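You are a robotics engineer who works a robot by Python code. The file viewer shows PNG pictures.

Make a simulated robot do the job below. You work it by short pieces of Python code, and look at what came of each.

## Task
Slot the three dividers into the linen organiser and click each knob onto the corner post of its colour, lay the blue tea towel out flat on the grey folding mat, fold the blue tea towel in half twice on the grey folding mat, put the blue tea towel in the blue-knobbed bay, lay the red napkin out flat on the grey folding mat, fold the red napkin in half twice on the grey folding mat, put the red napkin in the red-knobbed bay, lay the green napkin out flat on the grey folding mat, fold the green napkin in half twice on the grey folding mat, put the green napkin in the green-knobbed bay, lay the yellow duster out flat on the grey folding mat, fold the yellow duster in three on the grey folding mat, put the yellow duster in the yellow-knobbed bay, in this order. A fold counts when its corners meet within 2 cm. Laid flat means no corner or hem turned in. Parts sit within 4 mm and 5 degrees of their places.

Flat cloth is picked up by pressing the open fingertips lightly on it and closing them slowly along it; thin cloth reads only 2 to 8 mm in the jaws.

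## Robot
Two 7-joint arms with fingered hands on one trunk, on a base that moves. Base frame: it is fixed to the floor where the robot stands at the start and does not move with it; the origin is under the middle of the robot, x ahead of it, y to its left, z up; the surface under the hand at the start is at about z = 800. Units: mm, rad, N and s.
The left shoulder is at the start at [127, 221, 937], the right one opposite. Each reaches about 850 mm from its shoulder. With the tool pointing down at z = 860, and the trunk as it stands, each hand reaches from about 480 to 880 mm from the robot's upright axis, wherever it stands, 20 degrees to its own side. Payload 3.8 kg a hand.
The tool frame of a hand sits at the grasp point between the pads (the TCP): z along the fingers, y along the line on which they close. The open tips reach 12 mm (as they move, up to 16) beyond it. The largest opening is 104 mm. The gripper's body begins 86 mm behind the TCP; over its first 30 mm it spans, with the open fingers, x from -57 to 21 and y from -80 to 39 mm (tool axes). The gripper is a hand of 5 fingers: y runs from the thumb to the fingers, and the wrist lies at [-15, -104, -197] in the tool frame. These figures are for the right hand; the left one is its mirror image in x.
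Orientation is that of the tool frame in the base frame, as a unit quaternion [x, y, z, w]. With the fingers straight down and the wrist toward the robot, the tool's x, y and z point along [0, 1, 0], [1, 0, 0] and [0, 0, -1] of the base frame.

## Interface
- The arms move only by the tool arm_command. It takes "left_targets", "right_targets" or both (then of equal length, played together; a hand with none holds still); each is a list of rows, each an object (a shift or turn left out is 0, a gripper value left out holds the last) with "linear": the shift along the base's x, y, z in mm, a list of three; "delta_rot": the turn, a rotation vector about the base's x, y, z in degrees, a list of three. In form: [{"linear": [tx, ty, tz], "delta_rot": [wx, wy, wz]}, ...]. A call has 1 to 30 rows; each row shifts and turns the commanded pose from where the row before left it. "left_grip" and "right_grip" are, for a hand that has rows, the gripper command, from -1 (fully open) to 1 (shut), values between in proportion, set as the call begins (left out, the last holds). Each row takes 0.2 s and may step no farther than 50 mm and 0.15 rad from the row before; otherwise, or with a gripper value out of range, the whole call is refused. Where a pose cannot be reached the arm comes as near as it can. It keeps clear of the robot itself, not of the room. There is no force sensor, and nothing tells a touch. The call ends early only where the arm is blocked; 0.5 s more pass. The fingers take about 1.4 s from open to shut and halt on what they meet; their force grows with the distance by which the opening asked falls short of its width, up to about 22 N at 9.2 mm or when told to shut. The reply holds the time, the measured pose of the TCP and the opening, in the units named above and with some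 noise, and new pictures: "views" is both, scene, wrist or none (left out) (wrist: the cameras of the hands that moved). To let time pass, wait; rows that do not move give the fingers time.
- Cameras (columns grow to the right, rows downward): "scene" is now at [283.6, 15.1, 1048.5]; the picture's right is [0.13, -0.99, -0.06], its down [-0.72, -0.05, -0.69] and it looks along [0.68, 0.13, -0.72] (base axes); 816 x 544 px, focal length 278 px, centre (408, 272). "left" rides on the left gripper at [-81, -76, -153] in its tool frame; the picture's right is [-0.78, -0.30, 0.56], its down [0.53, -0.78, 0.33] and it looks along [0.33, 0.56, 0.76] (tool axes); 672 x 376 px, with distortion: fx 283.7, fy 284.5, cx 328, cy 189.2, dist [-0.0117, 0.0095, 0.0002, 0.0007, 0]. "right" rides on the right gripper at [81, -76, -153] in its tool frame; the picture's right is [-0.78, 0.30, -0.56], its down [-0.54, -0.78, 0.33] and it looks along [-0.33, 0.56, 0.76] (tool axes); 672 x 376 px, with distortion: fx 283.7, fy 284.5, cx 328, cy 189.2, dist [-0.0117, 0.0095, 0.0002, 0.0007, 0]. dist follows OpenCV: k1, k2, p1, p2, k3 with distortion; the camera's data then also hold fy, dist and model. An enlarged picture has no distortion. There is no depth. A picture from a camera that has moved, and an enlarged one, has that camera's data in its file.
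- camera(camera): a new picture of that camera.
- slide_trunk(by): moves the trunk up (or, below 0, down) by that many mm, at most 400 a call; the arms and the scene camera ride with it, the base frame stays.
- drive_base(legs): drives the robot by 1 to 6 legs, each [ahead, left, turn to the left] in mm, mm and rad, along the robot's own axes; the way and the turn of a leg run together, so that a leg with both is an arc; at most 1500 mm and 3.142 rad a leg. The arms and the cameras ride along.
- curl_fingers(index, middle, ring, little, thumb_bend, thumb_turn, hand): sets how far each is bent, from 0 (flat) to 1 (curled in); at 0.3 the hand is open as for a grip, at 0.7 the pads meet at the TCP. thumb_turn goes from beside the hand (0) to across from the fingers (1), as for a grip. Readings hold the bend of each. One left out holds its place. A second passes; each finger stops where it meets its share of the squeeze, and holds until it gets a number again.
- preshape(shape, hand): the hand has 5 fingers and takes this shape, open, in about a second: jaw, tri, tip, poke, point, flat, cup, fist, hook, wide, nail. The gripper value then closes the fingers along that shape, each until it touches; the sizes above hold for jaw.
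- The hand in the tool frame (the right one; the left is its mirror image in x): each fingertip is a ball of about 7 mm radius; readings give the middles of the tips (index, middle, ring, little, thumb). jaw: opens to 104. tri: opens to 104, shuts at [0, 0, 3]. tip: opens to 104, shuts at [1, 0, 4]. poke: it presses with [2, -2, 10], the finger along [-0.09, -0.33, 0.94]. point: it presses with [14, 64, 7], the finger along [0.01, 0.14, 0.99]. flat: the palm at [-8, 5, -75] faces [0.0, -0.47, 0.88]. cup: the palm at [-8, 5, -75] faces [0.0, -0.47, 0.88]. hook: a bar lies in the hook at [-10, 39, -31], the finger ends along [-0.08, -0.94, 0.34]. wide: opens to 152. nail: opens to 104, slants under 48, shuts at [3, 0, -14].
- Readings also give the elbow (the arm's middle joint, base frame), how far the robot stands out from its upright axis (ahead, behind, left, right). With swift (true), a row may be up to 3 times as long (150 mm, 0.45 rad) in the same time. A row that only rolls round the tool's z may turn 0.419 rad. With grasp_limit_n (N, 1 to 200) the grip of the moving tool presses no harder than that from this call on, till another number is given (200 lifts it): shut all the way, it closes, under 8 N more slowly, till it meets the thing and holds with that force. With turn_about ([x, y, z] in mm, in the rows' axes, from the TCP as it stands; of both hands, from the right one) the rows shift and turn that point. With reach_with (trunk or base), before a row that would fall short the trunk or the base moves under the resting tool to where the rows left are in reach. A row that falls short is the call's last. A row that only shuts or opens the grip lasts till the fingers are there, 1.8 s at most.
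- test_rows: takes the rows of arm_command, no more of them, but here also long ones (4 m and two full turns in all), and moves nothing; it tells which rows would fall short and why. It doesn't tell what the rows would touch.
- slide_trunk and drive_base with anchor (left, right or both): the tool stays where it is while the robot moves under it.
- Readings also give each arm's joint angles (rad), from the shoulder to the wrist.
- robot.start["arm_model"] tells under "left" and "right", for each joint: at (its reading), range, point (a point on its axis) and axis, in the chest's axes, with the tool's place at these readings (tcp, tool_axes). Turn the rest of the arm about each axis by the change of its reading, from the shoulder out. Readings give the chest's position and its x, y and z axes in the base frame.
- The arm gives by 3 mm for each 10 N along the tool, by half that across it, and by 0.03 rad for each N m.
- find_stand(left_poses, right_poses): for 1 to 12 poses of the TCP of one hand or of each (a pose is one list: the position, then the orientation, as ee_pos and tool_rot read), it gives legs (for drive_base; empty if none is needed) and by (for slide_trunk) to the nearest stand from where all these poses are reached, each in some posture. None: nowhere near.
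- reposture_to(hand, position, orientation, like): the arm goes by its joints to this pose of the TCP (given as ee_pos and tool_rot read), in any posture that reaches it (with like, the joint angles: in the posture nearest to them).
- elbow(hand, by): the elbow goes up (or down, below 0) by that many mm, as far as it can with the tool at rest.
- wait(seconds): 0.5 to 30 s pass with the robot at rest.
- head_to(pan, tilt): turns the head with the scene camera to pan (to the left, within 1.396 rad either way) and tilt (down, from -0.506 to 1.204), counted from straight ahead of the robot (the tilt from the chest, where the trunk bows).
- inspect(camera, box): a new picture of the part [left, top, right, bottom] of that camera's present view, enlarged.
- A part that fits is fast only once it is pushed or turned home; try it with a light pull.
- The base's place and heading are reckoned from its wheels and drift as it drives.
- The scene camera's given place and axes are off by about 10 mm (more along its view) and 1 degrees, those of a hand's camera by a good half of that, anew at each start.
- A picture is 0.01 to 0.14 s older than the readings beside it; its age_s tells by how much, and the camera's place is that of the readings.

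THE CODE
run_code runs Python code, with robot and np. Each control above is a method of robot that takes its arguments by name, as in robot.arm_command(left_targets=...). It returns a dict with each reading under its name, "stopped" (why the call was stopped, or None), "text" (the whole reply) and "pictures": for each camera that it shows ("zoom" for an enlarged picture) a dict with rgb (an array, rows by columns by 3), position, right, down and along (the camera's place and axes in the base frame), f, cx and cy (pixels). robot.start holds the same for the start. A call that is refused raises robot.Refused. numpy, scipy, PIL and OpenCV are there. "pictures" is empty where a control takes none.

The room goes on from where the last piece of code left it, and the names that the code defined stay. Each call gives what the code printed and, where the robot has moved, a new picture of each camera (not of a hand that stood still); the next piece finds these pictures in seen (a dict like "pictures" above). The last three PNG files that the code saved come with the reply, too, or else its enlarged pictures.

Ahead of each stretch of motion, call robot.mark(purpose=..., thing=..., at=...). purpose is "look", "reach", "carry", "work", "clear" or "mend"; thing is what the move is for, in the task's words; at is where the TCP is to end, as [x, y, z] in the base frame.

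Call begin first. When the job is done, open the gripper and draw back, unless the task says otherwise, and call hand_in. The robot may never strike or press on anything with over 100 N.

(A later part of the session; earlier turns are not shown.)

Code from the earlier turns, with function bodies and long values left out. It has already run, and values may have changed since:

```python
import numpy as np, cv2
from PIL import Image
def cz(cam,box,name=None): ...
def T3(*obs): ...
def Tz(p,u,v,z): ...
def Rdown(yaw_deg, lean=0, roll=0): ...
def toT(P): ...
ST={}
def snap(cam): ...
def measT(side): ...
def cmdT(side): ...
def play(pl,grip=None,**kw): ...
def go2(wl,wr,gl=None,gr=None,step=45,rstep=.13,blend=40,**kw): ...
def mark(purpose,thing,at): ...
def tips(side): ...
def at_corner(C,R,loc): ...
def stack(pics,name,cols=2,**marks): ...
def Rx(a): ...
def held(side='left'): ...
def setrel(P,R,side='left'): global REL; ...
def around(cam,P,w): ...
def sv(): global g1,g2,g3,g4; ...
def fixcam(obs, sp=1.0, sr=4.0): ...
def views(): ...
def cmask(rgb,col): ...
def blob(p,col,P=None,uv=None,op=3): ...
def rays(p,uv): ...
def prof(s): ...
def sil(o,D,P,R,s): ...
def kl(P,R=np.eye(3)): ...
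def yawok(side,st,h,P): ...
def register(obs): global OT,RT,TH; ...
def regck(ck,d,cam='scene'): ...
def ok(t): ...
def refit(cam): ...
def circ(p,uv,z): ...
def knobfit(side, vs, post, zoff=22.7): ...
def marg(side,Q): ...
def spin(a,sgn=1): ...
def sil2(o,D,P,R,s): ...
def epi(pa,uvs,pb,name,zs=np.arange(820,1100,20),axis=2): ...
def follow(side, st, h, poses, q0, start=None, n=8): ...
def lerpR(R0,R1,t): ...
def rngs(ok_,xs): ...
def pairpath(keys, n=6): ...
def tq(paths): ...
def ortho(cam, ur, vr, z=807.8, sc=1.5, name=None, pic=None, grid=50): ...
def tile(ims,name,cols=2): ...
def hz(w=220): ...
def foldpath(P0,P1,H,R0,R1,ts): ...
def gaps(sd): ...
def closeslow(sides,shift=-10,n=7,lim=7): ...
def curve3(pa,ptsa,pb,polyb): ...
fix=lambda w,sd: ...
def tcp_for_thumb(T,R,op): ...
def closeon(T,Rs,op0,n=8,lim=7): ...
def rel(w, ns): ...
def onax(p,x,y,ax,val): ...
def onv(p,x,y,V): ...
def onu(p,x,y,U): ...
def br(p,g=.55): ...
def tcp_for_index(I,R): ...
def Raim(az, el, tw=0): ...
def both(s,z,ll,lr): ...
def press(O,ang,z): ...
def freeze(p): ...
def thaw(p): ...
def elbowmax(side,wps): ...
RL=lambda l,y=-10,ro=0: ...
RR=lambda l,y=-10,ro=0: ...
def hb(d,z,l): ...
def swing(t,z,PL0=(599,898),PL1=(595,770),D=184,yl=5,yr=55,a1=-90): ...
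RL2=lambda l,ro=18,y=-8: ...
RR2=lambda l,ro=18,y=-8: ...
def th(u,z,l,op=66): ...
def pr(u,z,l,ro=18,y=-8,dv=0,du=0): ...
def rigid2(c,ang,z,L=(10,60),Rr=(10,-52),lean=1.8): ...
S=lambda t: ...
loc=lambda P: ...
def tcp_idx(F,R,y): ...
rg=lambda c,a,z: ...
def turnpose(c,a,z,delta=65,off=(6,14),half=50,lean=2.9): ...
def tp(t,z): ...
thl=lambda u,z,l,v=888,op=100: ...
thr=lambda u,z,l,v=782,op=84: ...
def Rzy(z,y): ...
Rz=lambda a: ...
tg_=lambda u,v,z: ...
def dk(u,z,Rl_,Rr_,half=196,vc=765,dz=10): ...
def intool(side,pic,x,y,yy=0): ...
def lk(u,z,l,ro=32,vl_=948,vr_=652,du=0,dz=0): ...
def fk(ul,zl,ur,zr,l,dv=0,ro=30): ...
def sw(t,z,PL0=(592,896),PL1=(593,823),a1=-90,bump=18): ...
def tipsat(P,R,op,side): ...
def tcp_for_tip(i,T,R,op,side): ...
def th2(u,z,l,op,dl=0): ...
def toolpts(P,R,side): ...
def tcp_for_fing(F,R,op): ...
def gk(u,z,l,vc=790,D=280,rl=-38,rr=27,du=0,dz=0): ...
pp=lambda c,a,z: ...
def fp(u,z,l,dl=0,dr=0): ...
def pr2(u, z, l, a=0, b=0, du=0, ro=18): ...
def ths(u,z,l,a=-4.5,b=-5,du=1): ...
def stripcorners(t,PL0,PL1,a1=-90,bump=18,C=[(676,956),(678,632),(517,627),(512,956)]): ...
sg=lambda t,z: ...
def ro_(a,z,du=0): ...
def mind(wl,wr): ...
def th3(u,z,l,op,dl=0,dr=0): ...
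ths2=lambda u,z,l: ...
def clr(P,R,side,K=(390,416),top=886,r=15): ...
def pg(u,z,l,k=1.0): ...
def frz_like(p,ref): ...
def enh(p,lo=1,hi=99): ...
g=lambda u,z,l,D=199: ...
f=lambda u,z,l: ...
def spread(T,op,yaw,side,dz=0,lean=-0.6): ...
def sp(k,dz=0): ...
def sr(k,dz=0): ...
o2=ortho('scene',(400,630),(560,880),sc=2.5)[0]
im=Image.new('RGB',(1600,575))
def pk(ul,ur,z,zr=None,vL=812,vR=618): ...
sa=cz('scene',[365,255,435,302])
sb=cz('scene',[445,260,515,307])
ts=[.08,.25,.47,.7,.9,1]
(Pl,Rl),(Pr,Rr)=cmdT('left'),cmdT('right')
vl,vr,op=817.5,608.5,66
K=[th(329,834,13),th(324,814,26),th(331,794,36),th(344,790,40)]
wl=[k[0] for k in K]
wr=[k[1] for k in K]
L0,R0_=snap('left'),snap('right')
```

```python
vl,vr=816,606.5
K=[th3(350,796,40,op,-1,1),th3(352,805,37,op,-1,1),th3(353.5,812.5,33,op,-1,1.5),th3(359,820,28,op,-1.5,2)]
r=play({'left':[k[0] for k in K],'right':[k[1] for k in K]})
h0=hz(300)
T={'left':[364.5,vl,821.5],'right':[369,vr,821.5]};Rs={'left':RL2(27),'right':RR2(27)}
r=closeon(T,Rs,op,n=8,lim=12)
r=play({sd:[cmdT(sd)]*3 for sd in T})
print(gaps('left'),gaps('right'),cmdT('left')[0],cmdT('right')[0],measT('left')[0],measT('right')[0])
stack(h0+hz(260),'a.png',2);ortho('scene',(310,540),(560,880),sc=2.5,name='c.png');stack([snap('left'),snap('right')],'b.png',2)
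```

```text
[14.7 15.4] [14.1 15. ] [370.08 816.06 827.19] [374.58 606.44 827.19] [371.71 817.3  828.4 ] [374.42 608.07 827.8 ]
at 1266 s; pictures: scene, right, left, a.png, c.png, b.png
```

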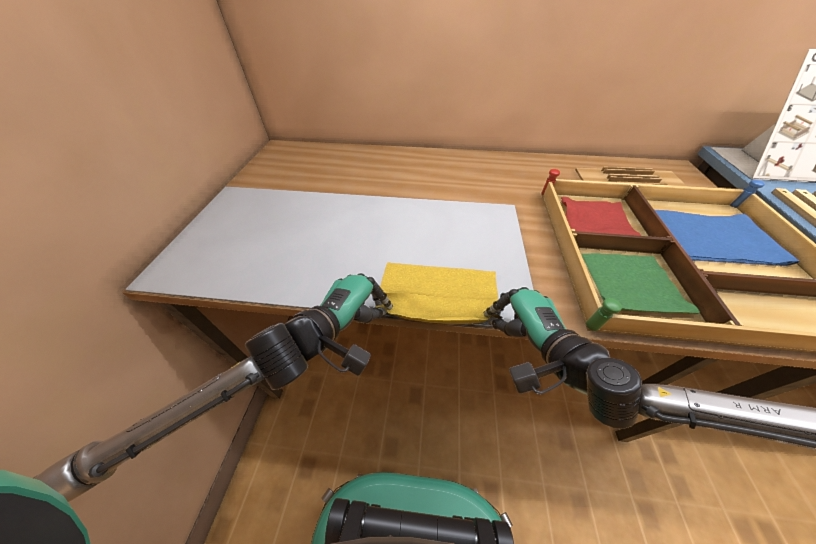

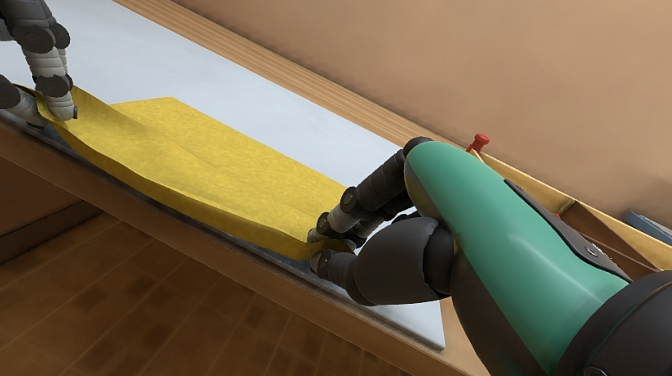

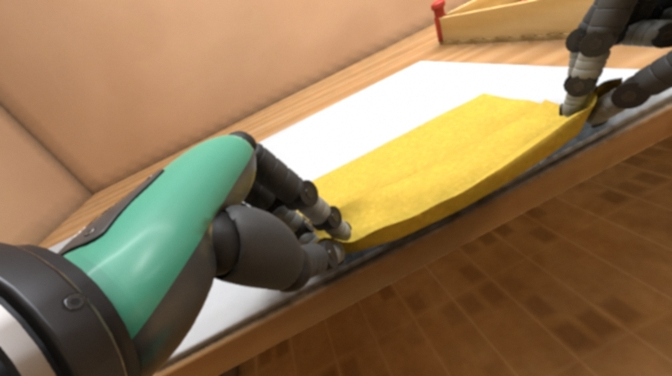

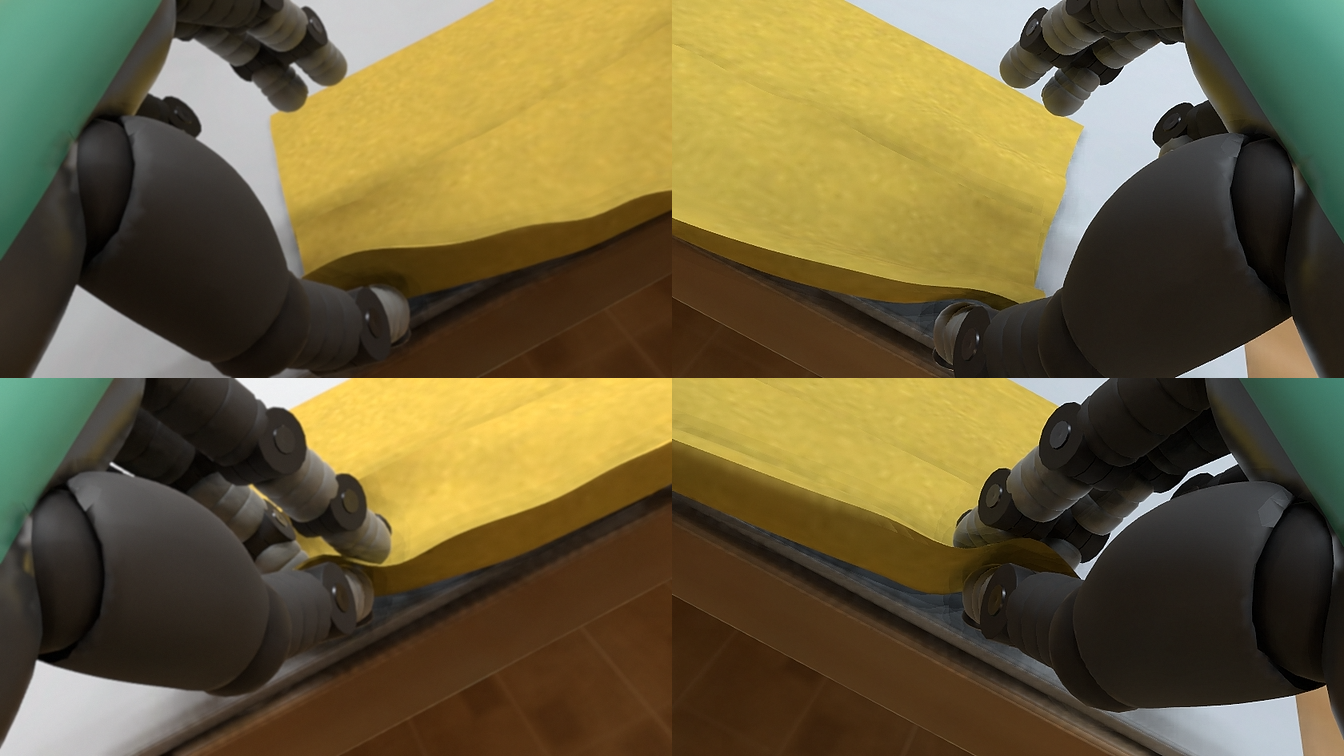

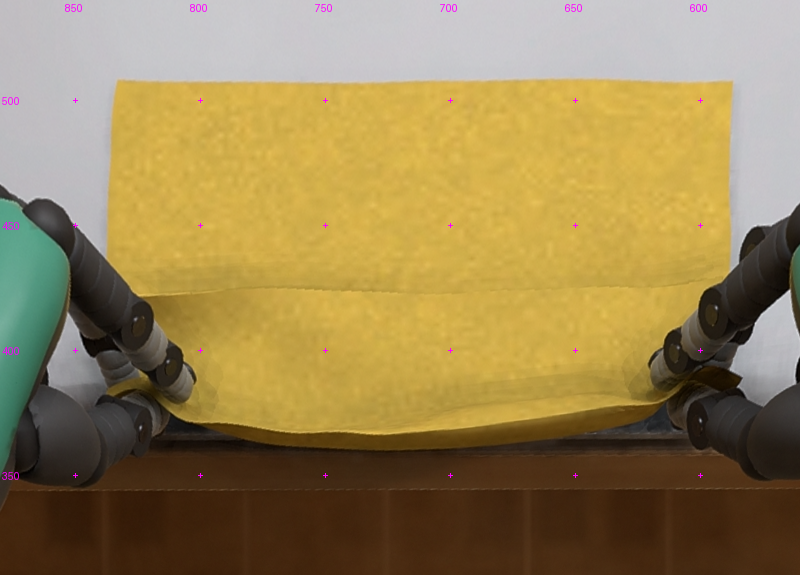

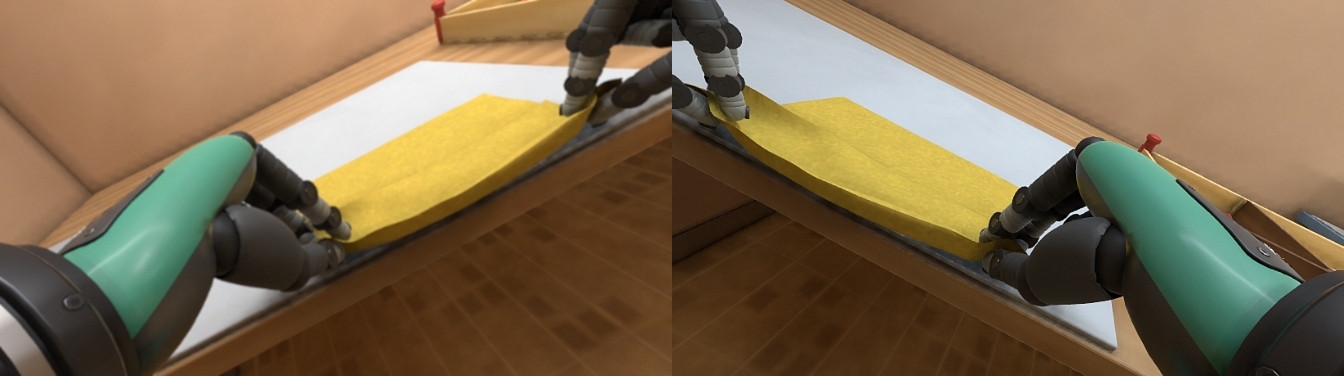

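```python
K=[pr2(384,841,22,0,-1,-1.5),pr2(402,860,13,-.5,-2,-1),pr2(427,873,0,-1,-3,-.5),pr2(451,869,-13,-1.5,-3.5),pr2(471,857,-24,-2,-4),pr2(484,842,-31,-2,-4)]
wl=[k[0] for k in K];wr=[k[1] for k in K];e=pr2(494,828,-36,-2,-4);print(tq({'left':wl+[e[0]],'right':wr+[e[1]]}),min(mind(wl,wr)))
mark('work','second third of the yellow duster',e[0][0])
r=go2(wl,wr,step=16,rstep=.10,blend=12)
print(gaps('left'),gaps('right'),measT('left')[0],measT('right')[0])
L0,R0_=snap('left'),snap('right');stack([L0,R0_],'a.png',2)
sa=cz('scene',[365,250,440,300]);sb=cz('scene',[440,255,515,305]);stack([sa,sb],'b.png',2)
ortho('scene',(370,560),(560,880),sc=2.5,name='c.png')
```

```text
every row is in reach (146, 'cam', 'cam')
[15.  14.5] [14.1 15. ] [485.28 813.19 843.  ] [483.72 603.88 842.  ]
at 1269 s; pictures: scene, right, left, a.png, b.png, c.png
```

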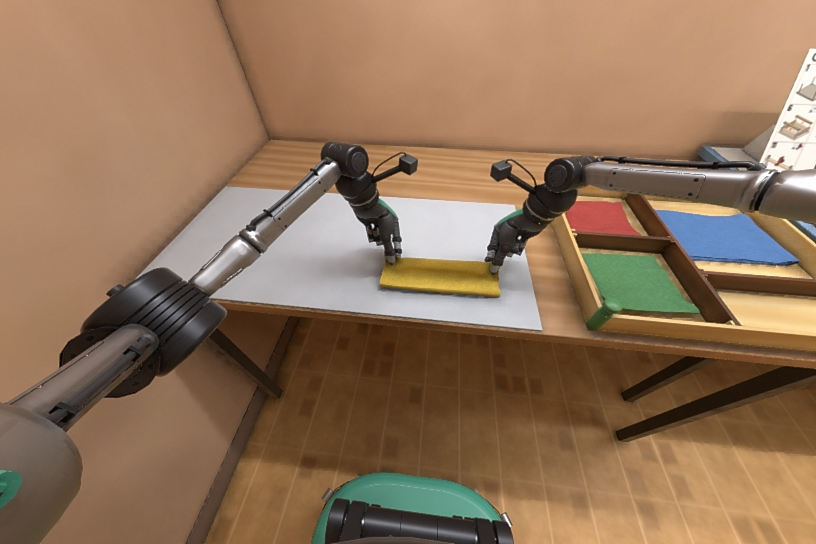

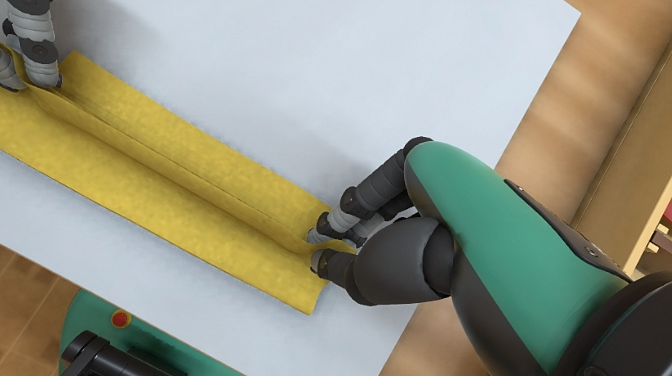

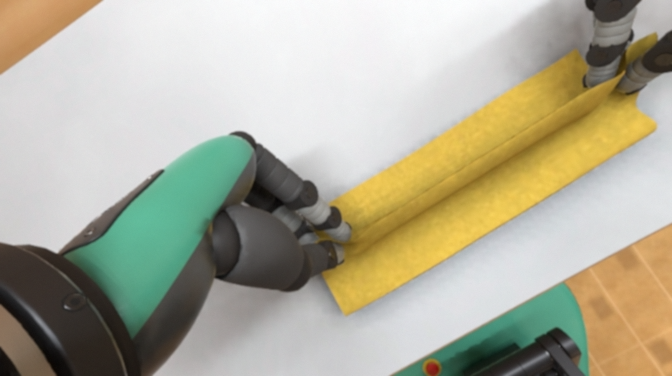

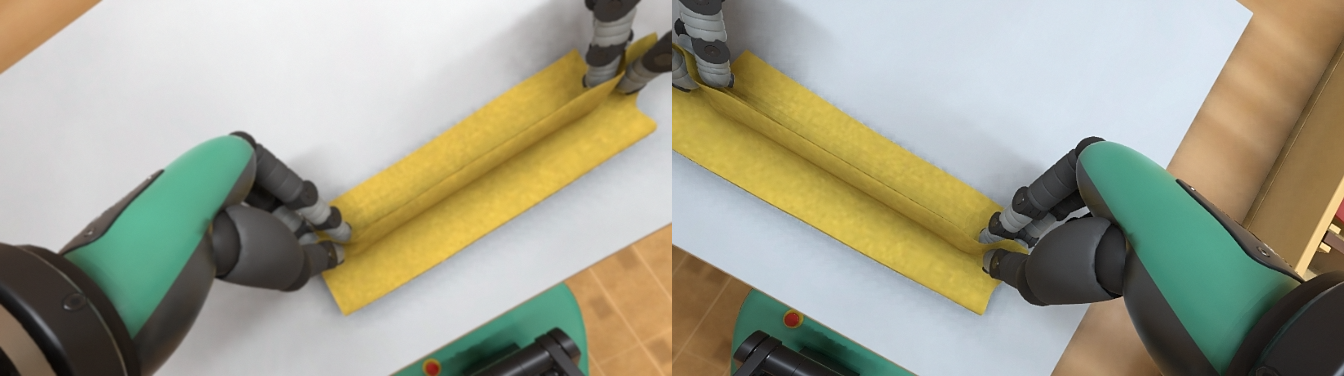

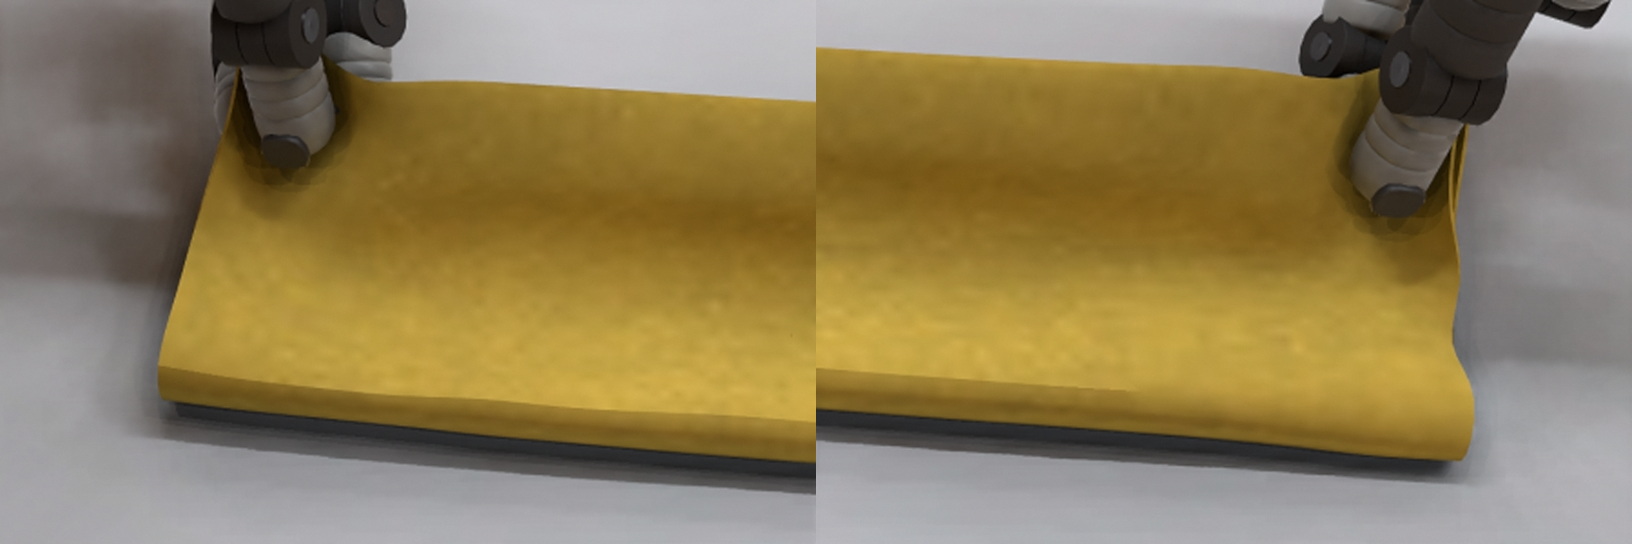

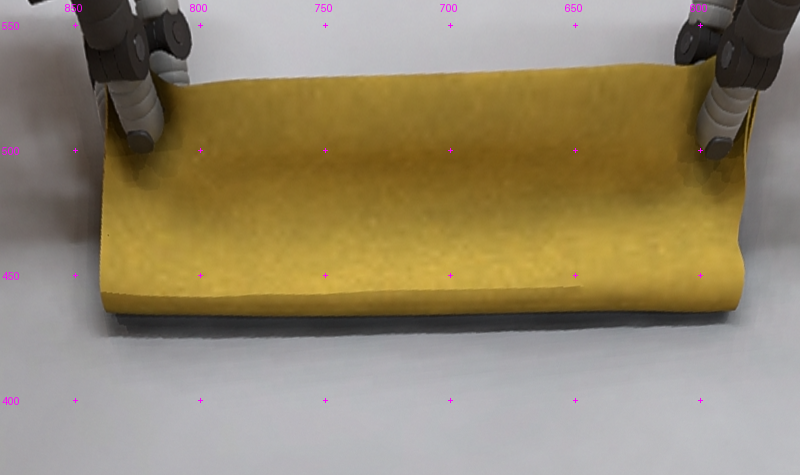

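```python
print('ridge2 L',T3((L0,346,316),(sa,159,385)),'R',T3((R0_,309,316),(sb,652,440),(L0,656,129)))
print('far L',Tz(R0_,75,50,807.8),'far R',Tz(L0,576,49,807.8),[Tz(R0_,*q,807.8).round() for q in [(150,97),(250,160),(320,202)]])
h=curve3(sa,[(420,82),(550,86),(700,95),(800,101)],L0,[(350,245),(400,213),(450,183),(500,153),(560,115)])
h=curve3(sb,[(50,50),(200,59),(400,68)],R0_,[(100,125),(150,155),(200,185),(250,215),(300,243)])
lb=cz('left',[552,20,672,140]);rb=cz('right',[0,30,150,114]);la=cz('left',[280,190,400,257]);ra=cz('right',[270,205,390,272]);stack([br(rb,.8),br(lb,.8),la,ra],'a.png',2)
```

```text
ridge2 L (array([428.09, 835.53, 821.69]), [0.3, 0.3]) R (array([433.32, 586.47, 818.8 ]), [1.0, 1.3, 0.5])
far L [508.85 828.35 807.8 ] far R [508.39 588.36 807.8 ] [array([508., 768., 808.]), array([507., 683., 808.]), array([508., 621., 808.])]
(420, 82) [  0. 362. 237.] [477.2 791.3 860.2]
(550, 86) [  0. 398. 214.] [478.2 766.3 861. ]
(700, 95) [  0. 442. 188.] [478.4 737.2 861.9]
(800, 101) [  0. 471. 170.] [478.6 718.2 862.4]
(50, 50) [  0. 171. 168.] [479.9 706.  861.6]
(200, 59) [  0. 215. 194.] [479.9 677.9 862.4]
(400, 68) [  0. 273. 228.] [480.5 640.5 863.7]
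at 1269 s; pictures: a.png
```

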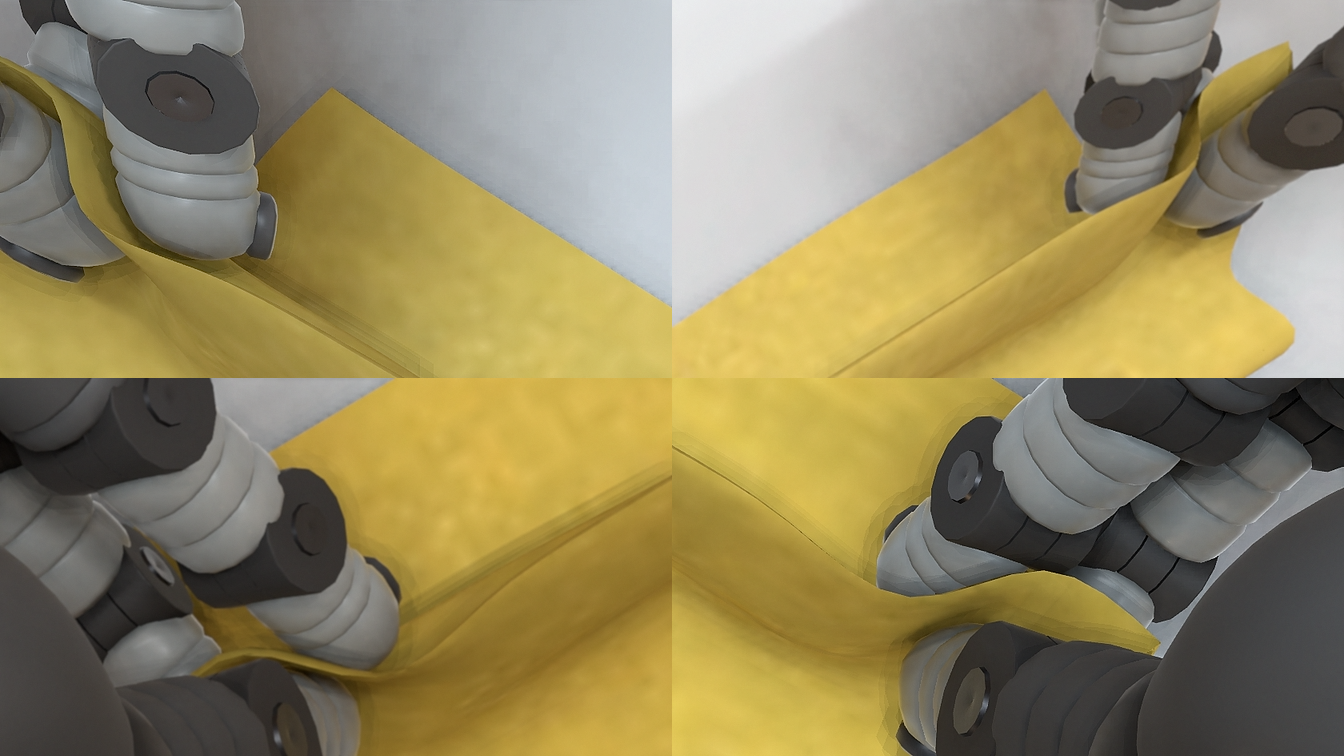

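```python
K=[pr2(486,836,-34,-2,-3.5,-.5),pr2(487,831,-36,-2,-3.5,-.5)]
r=play({'left':[k[0] for k in K],'right':[k[1] for k in K]})
print(np.round([toT(t) for t in tips('left')[[1,4]]],1),np.round([toT(t) for t in tips('right')[[1,4]]],1))
o1=ortho('scene',(370,560),(560,880),sc=2.5)[0];h0=[snap('left'),snap('right')]
op=22
f=lambda u,z,l:ths(u,z,l,-3,-2.5,-.5)
K=[pr2(487,833,-29,-2,-3.5,-.5),f(479,836,-20),f(479,835,-12),f(482,832.5,-4),f(487,829,3),f(492,825.5,9),f(495,822.5,13),f(496,821,15)]
wl=[k[0] for k in K];wr=[k[1] for k in K];print(tq({'left':wl,'right':wr}))
print([tipsat(*w,op,'left')[1].tolist() for w in wl])
mark('work','second third of the yellow duster',wl[-1][0])
r=play({'left':wl,'right':wr},{'left':op,'right':op},grasp_limit_n=200)
print(np.round([toT(t) for t in tips('left')[[1,4]]],1),np.round([toT(t) for t in tips('right')[[1,4]]],1))
o2=ortho('scene',(370,560),(560,880),sc=2.5)[0]
im=Image.new('RGB',(1600,475));im.paste(o1,(0,0));im.paste(o2,(800,0));im.save('c.png')
stack(h0+[snap('left'),snap('right')],'a.png',2)
```

```text
[[484.4 826.3 824.7]
 [477.4 816.9 833.2]] [[484.7 593.8 823.4]
 [477.7 604.4 831.4]]
every row is in reach
[[499.9, 821.4, 818.0], [512.3, 818.4, 819.2], [514.3, 818.1, 822.9], [518.6, 817.9, 825.3], [524.2, 817.9, 826.3], [529.3, 817.8, 826.6], [532.2, 817.9, 826.2], [533.0, 817.9, 826.0]]
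Traceback (most recent call last):
  File "code580", line 11, in <module>
    r=play({'left':wl,'right':wr},{'left':op,'right':op},grasp_limit_n=200)
  File "code19", line 69, in play
    r=upd(robot.arm_command(**a))
          ~~~~~~~~~~~~~~~~~^^^^^
Refused: row 2 steps farther than a row can; nothing moved
at 1270 s; pictures: scene, right, left, 3872_zoom.png
```

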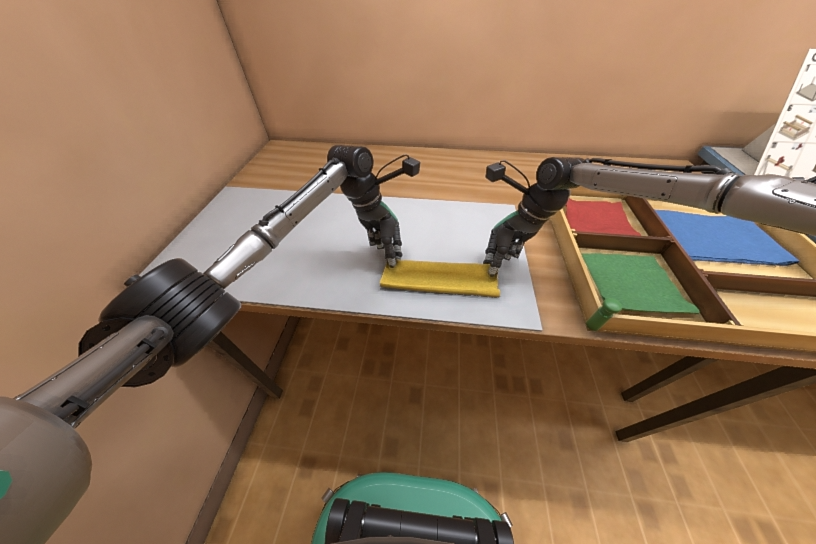

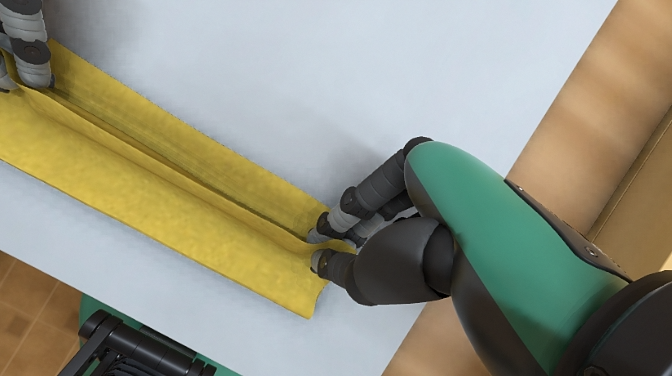

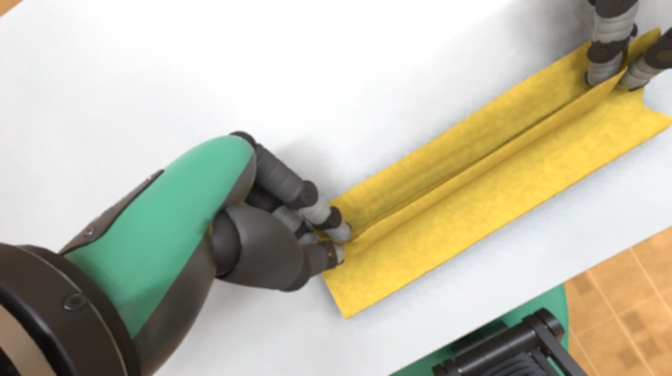

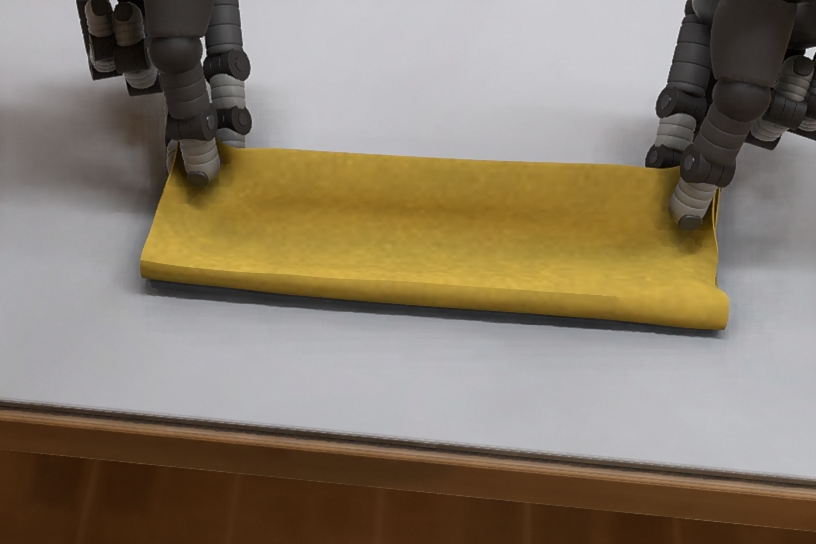

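```python
lb=cz('left',[502,15,672,110]);rb=cz('right',[0,30,170,125]);stack([br(rb,.8),br(lb,.8)],'b.png',2)
K=[pr2(487,833,-29,-2,-3.5,-.5),f(479,836,-21),f(479,835,-13),f(482,832.5,-5),f(487,829,3),f(492,825.5,9),f(495,822.5,13),f(496,821,15)]
wl=[k[0] for k in K];wr=[k[1] for k in K]
mark('work','second third of the yellow duster',wl[-1][0])
r=play({'left':wl,'right':wr},{'left':op,'right':op},grasp_limit_n=200)
print(np.round([toT(t) for t in tips('left')[[1,4]]],1),np.round([toT(t) for t in tips('right')[[1,4]]],1))
o2=ortho('scene',(370,560),(560,880),sc=2.5)[0]
im=Image.new('RGB',(1600,475));im.paste(o1,(0,0));im.paste(o2,(800,0));im.save('c.png')
stack([snap('left'),snap('right')],'a.png',2)
```

```text
[[536.  816.4 828.8]
 [497.8 813.  821.9]] [[535.3 602.7 827. ]
 [497.4 606.  820.5]]
at 1272 s; pictures: scene, right, left, b.png, c.png, a.png
```

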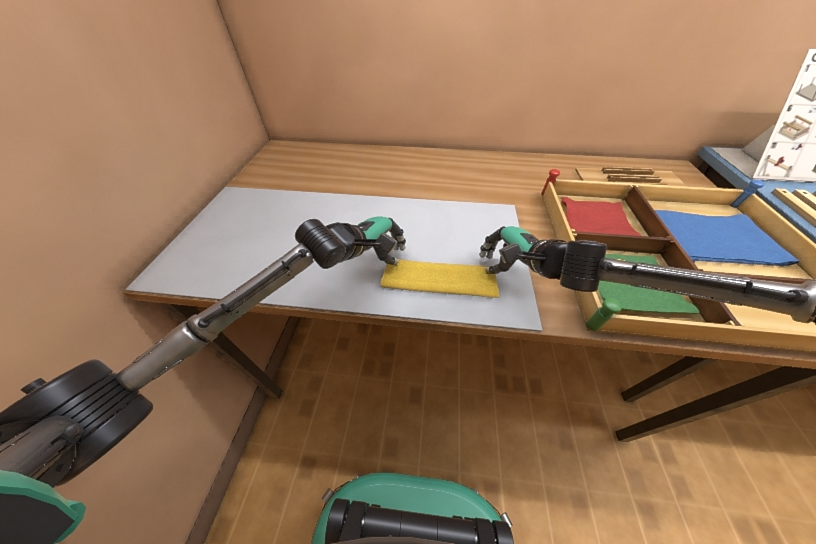

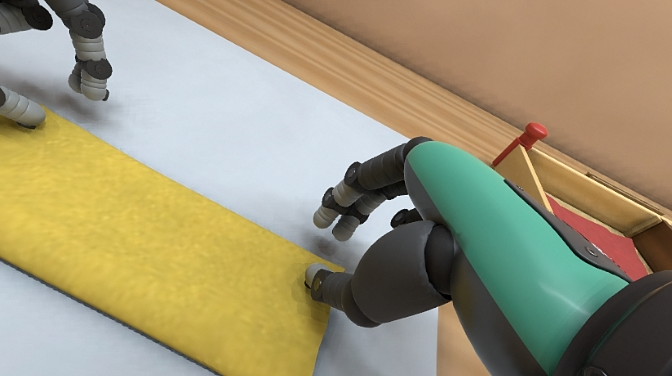

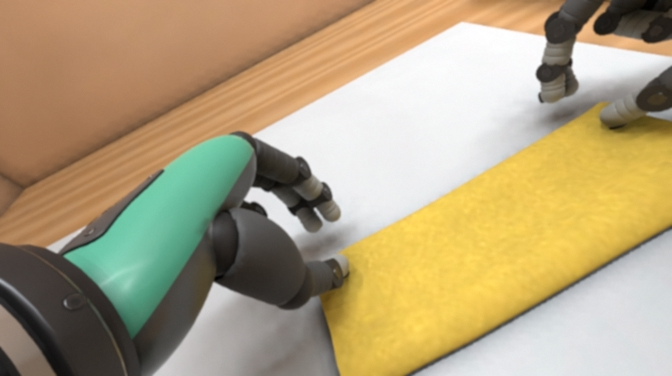

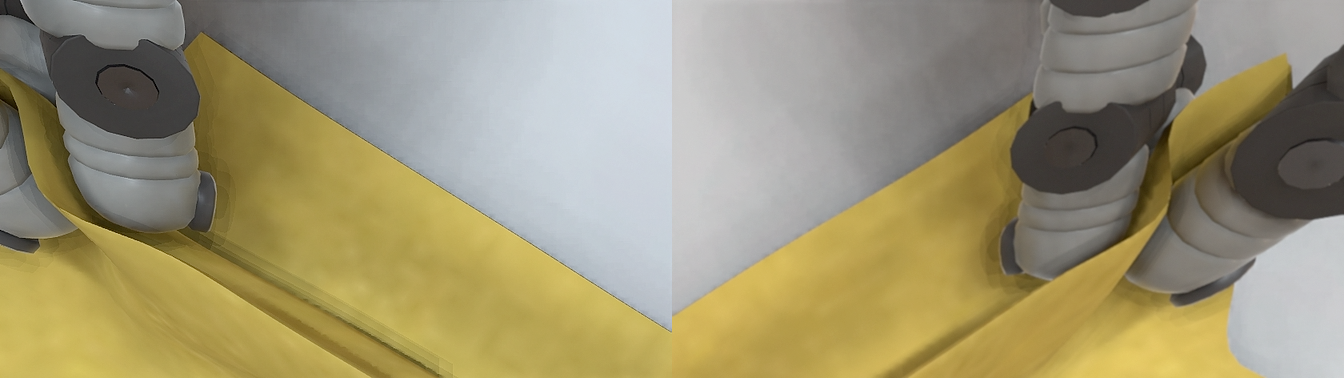

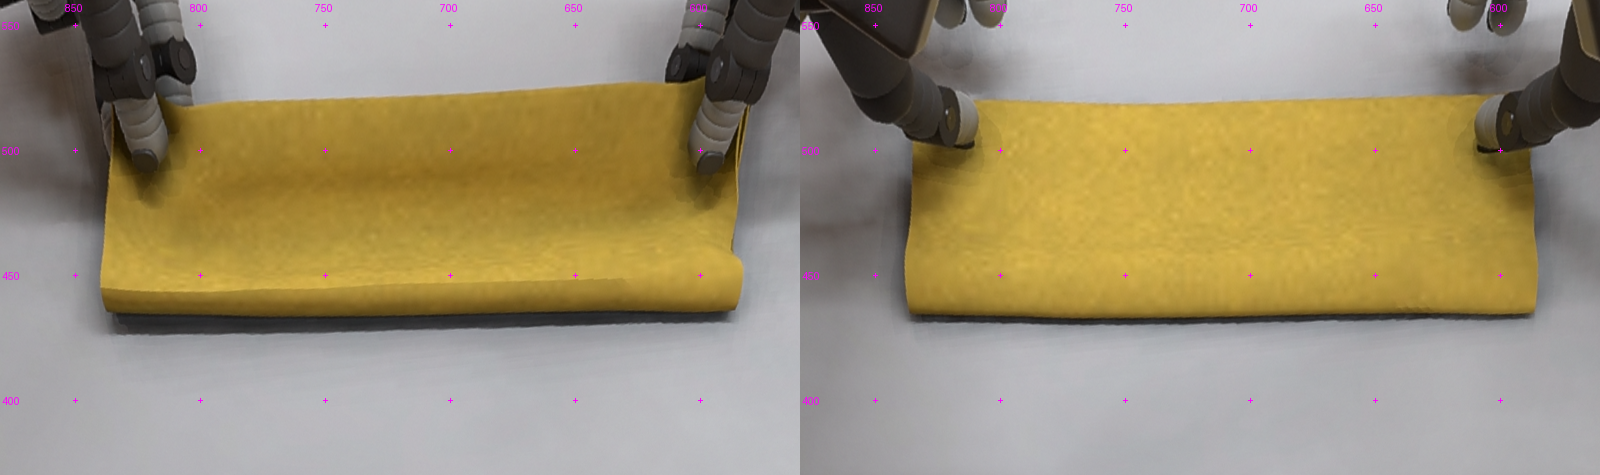

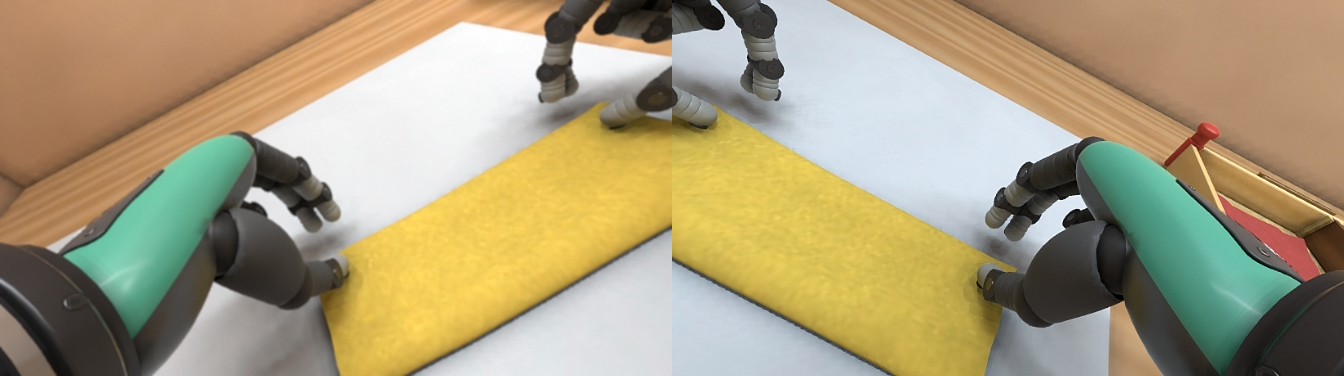

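```python
def cand(side,P,y,l,ro,tgt):
    R=Rdown(y,l,ro);P=np.array(P,float);sx=1 if side=='right' else -1
    cam=P+R@[81*sx,-76,-153];d=np.array(tgt)-cam;dt=R.T@d
    ri=np.array([-.78,.30*sx,-.56*sx]);dn=np.array([-.54*sx,-.78,.33]);al=np.array([-.33*sx,.56,.76])
    px=(328+284*dt@ri/(dt@al),189+284*dt@dn/(dt@al))
    P0,R0=cmdT(side);W=[(P0+[0,0,25],R0)]+[(P0+(P-P0)*t+[0,0,25*(1-t)],lerpR(R0,R,t)) for t in (.33,.66,1)]
    el=np.degrees(np.arctan2(-d[2],abs(d[1])))
    print(side,P,y,l,ro,'cam',cam.round(),'el',round(el),'px',np.round(px),'wrist',toolpts(P,R,side)['wrist'],'clr',clr(P,R,side),tq({side:W})[:60])
for P,y,l,ro in [([520,540,895],60,40,10),([530,540,895],70,40,0),([510,520,900],50,35,20),([540,545,890],80,42,0)]: cand('right',P,y,l,ro,[455,587,813])
for P,y,l,ro in [([520,880,860],-60,40,-10),([530,880,860],-70,40,0),([510,890,865],-50,35,-20)]: cand('left',P,y,l,ro,[455,835,813])
```

```text
right [520. 540. 895.] 60 40 10 cam [392. 424. 972.] el 44 px [170. 277.] wrist [461. 340. 975.] clr 73.8 every row is in reach
right [530. 540. 895.] 70 40 0 cam [400. 421. 963.] el 42 px [150. 252.] wrist [474. 341. 979.] clr 83.1 every row is in reach
right [510. 520. 900.] 50 35 20 cam [389. 412. 997.] el 46 px [190. 276.] wrist [451. 323. 988.] clr 67.9 every row is in reach
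right [540. 545. 890.] 80 42 0 cam [433. 403. 953.] el 37 px [150. 241.] wrist [518. 336. 967.] clr 104.4 every row is in reach
left [520. 880. 860.] -60 40 -10 cam [392. 996. 937.] el 38 px [467. 240.] wrist [ 461. 1080.  940.] clr 491.0 every row is in reach
left [530. 880. 860.] -70 40 0 cam [400. 999. 928.] el 35 px [480. 216.] wrist [ 474. 1079.  944.] clr 492.8 every row is in reach
left [510. 890. 865.] -50 35 -20 cam [389. 998. 962.] el 42 px [453. 253.] wrist [ 451. 1087.  953.] clr 496.7 every row is in reach
at 1272 s; pictures: scene
```

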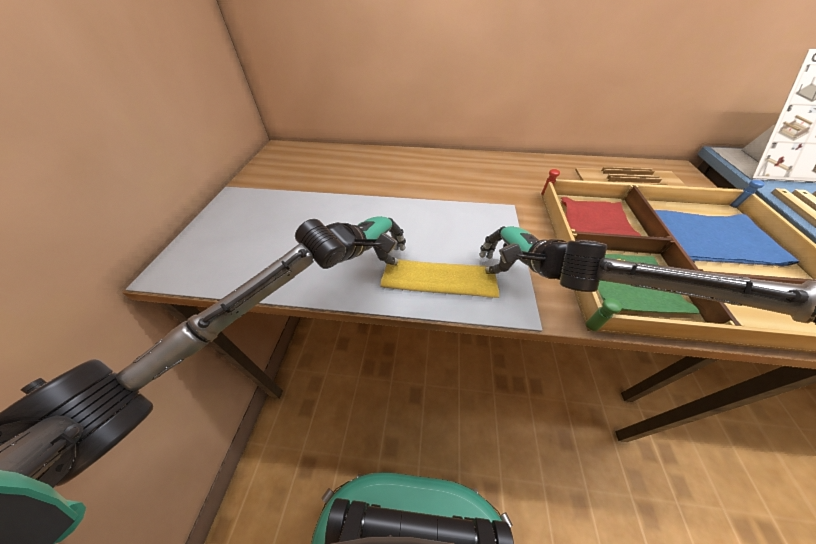

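```python
(Pl,Rl),(Pr,Rr)=cmdT('left'),cmdT('right')
wl=[(Pl+[0,0,28],Rl),([530,880,865],Rdown(-68,38,-2))];wr=[(Pr+[0,0,32],Rr),([535,545,897],Rdown(70,40,0))]
mark('look','yellow duster',wr[-1][0])
r=go2(wl,wr,step=25,rstep=.12,blend=15)
print(ST['left_elbow'],toT(ST['left_elbow']),toT(ST['right_elbow']))
la=around('left',[472,835,813],150);ra=around('right',[472,587,813],150);stack([br(la,.8),br(ra,.8)],'a.png',2)
ortho('scene',(370,560),(560,880),sc=2.5,name='c.png')
```

```text
[469.0, 1019.8, 976.4] [ 147.43 1098.35  976.4 ] [ 184.68  286.83 1115.5 ]
at 1275 s; pictures: scene, right, left, a.png, c.png
```

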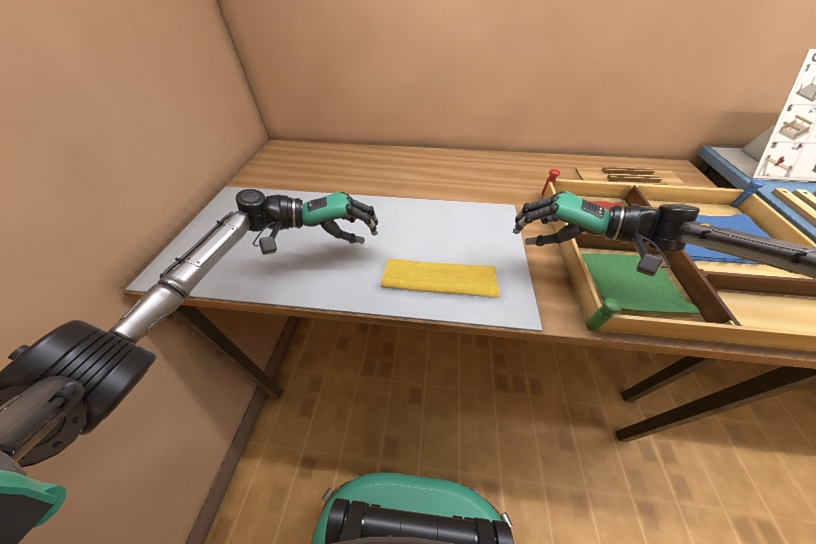

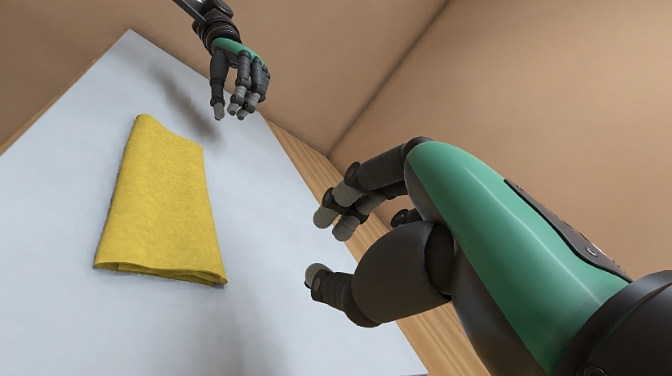

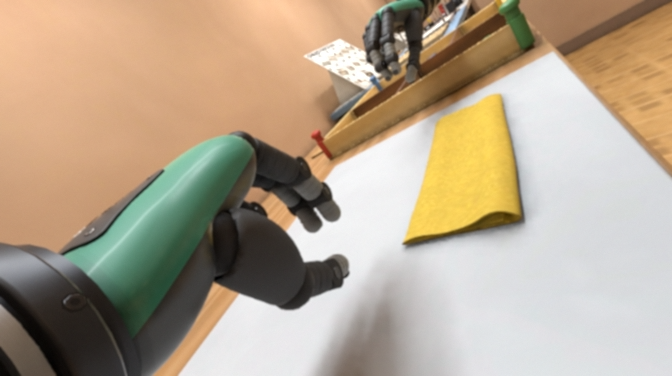

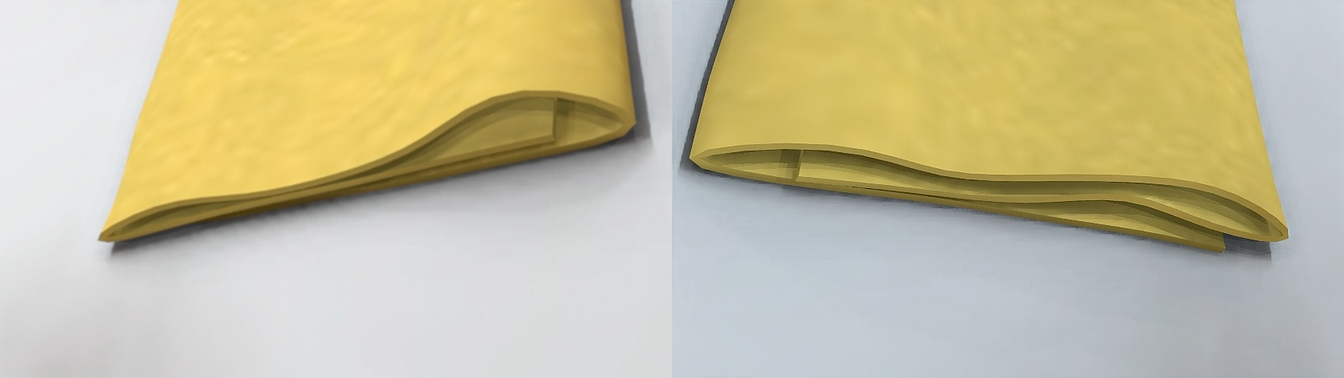

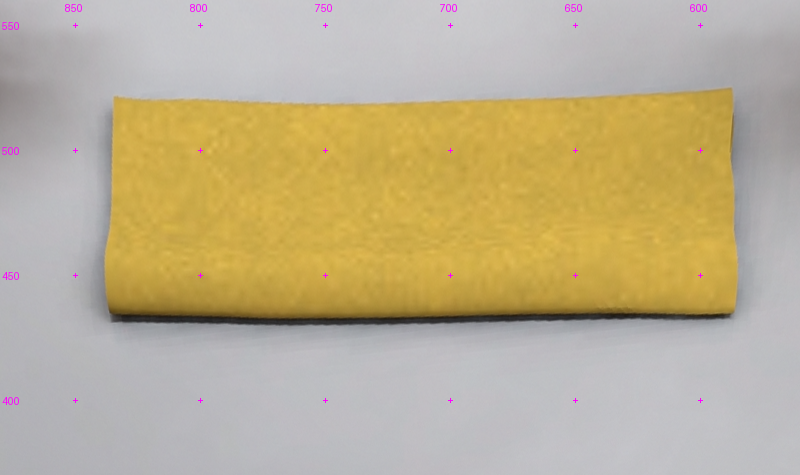

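```python
s1=around('scene',[472,710,813],150)
R2r=onv(ra,20,158,588);print('R apex2',R2r,Tz(ra,20,158,813),'inner',Tz(ra,127,178,810),'bottom',Tz(ra,552,247,807.5),'ridge1',Tz(ra,614,235,813),onv(ra,614,235,588))
print('L apex2',onv(la,634,122,834),Tz(la,634,122,813),'inner',Tz(la,555,140,810),'ridge1',Tz(la,100,238,813),onv(la,100,238,833))
print('top of loop',onv(la,535,92,834),onv(ra,130,145,588))
lz=cz('left',[395,215,455,249]);lz2=cz('left',[470,195,530,229]);stack([br(lz,.7),br(lz2,.7)],'a.png',2)
```

```text
R apex2 [433.11 588.   807.98] [432.21 582.97 813.  ] inner [445.18 585.58 810.  ] bottom [509.9  588.38 807.5 ] ridge1 [518.45 587.98 813.  ] [518.47 588.   812.98]
L apex2 [430.96 834.   812.5 ] [430.83 834.63 813.  ] inner [441.77 830.76 810.  ] ridge1 [516.25 832.42 813.  ] [515.84 833.   813.45]
top of loop [439.97 834.   821.48] [443.8  588.   813.62]
at 1275 s; pictures: a.png
```

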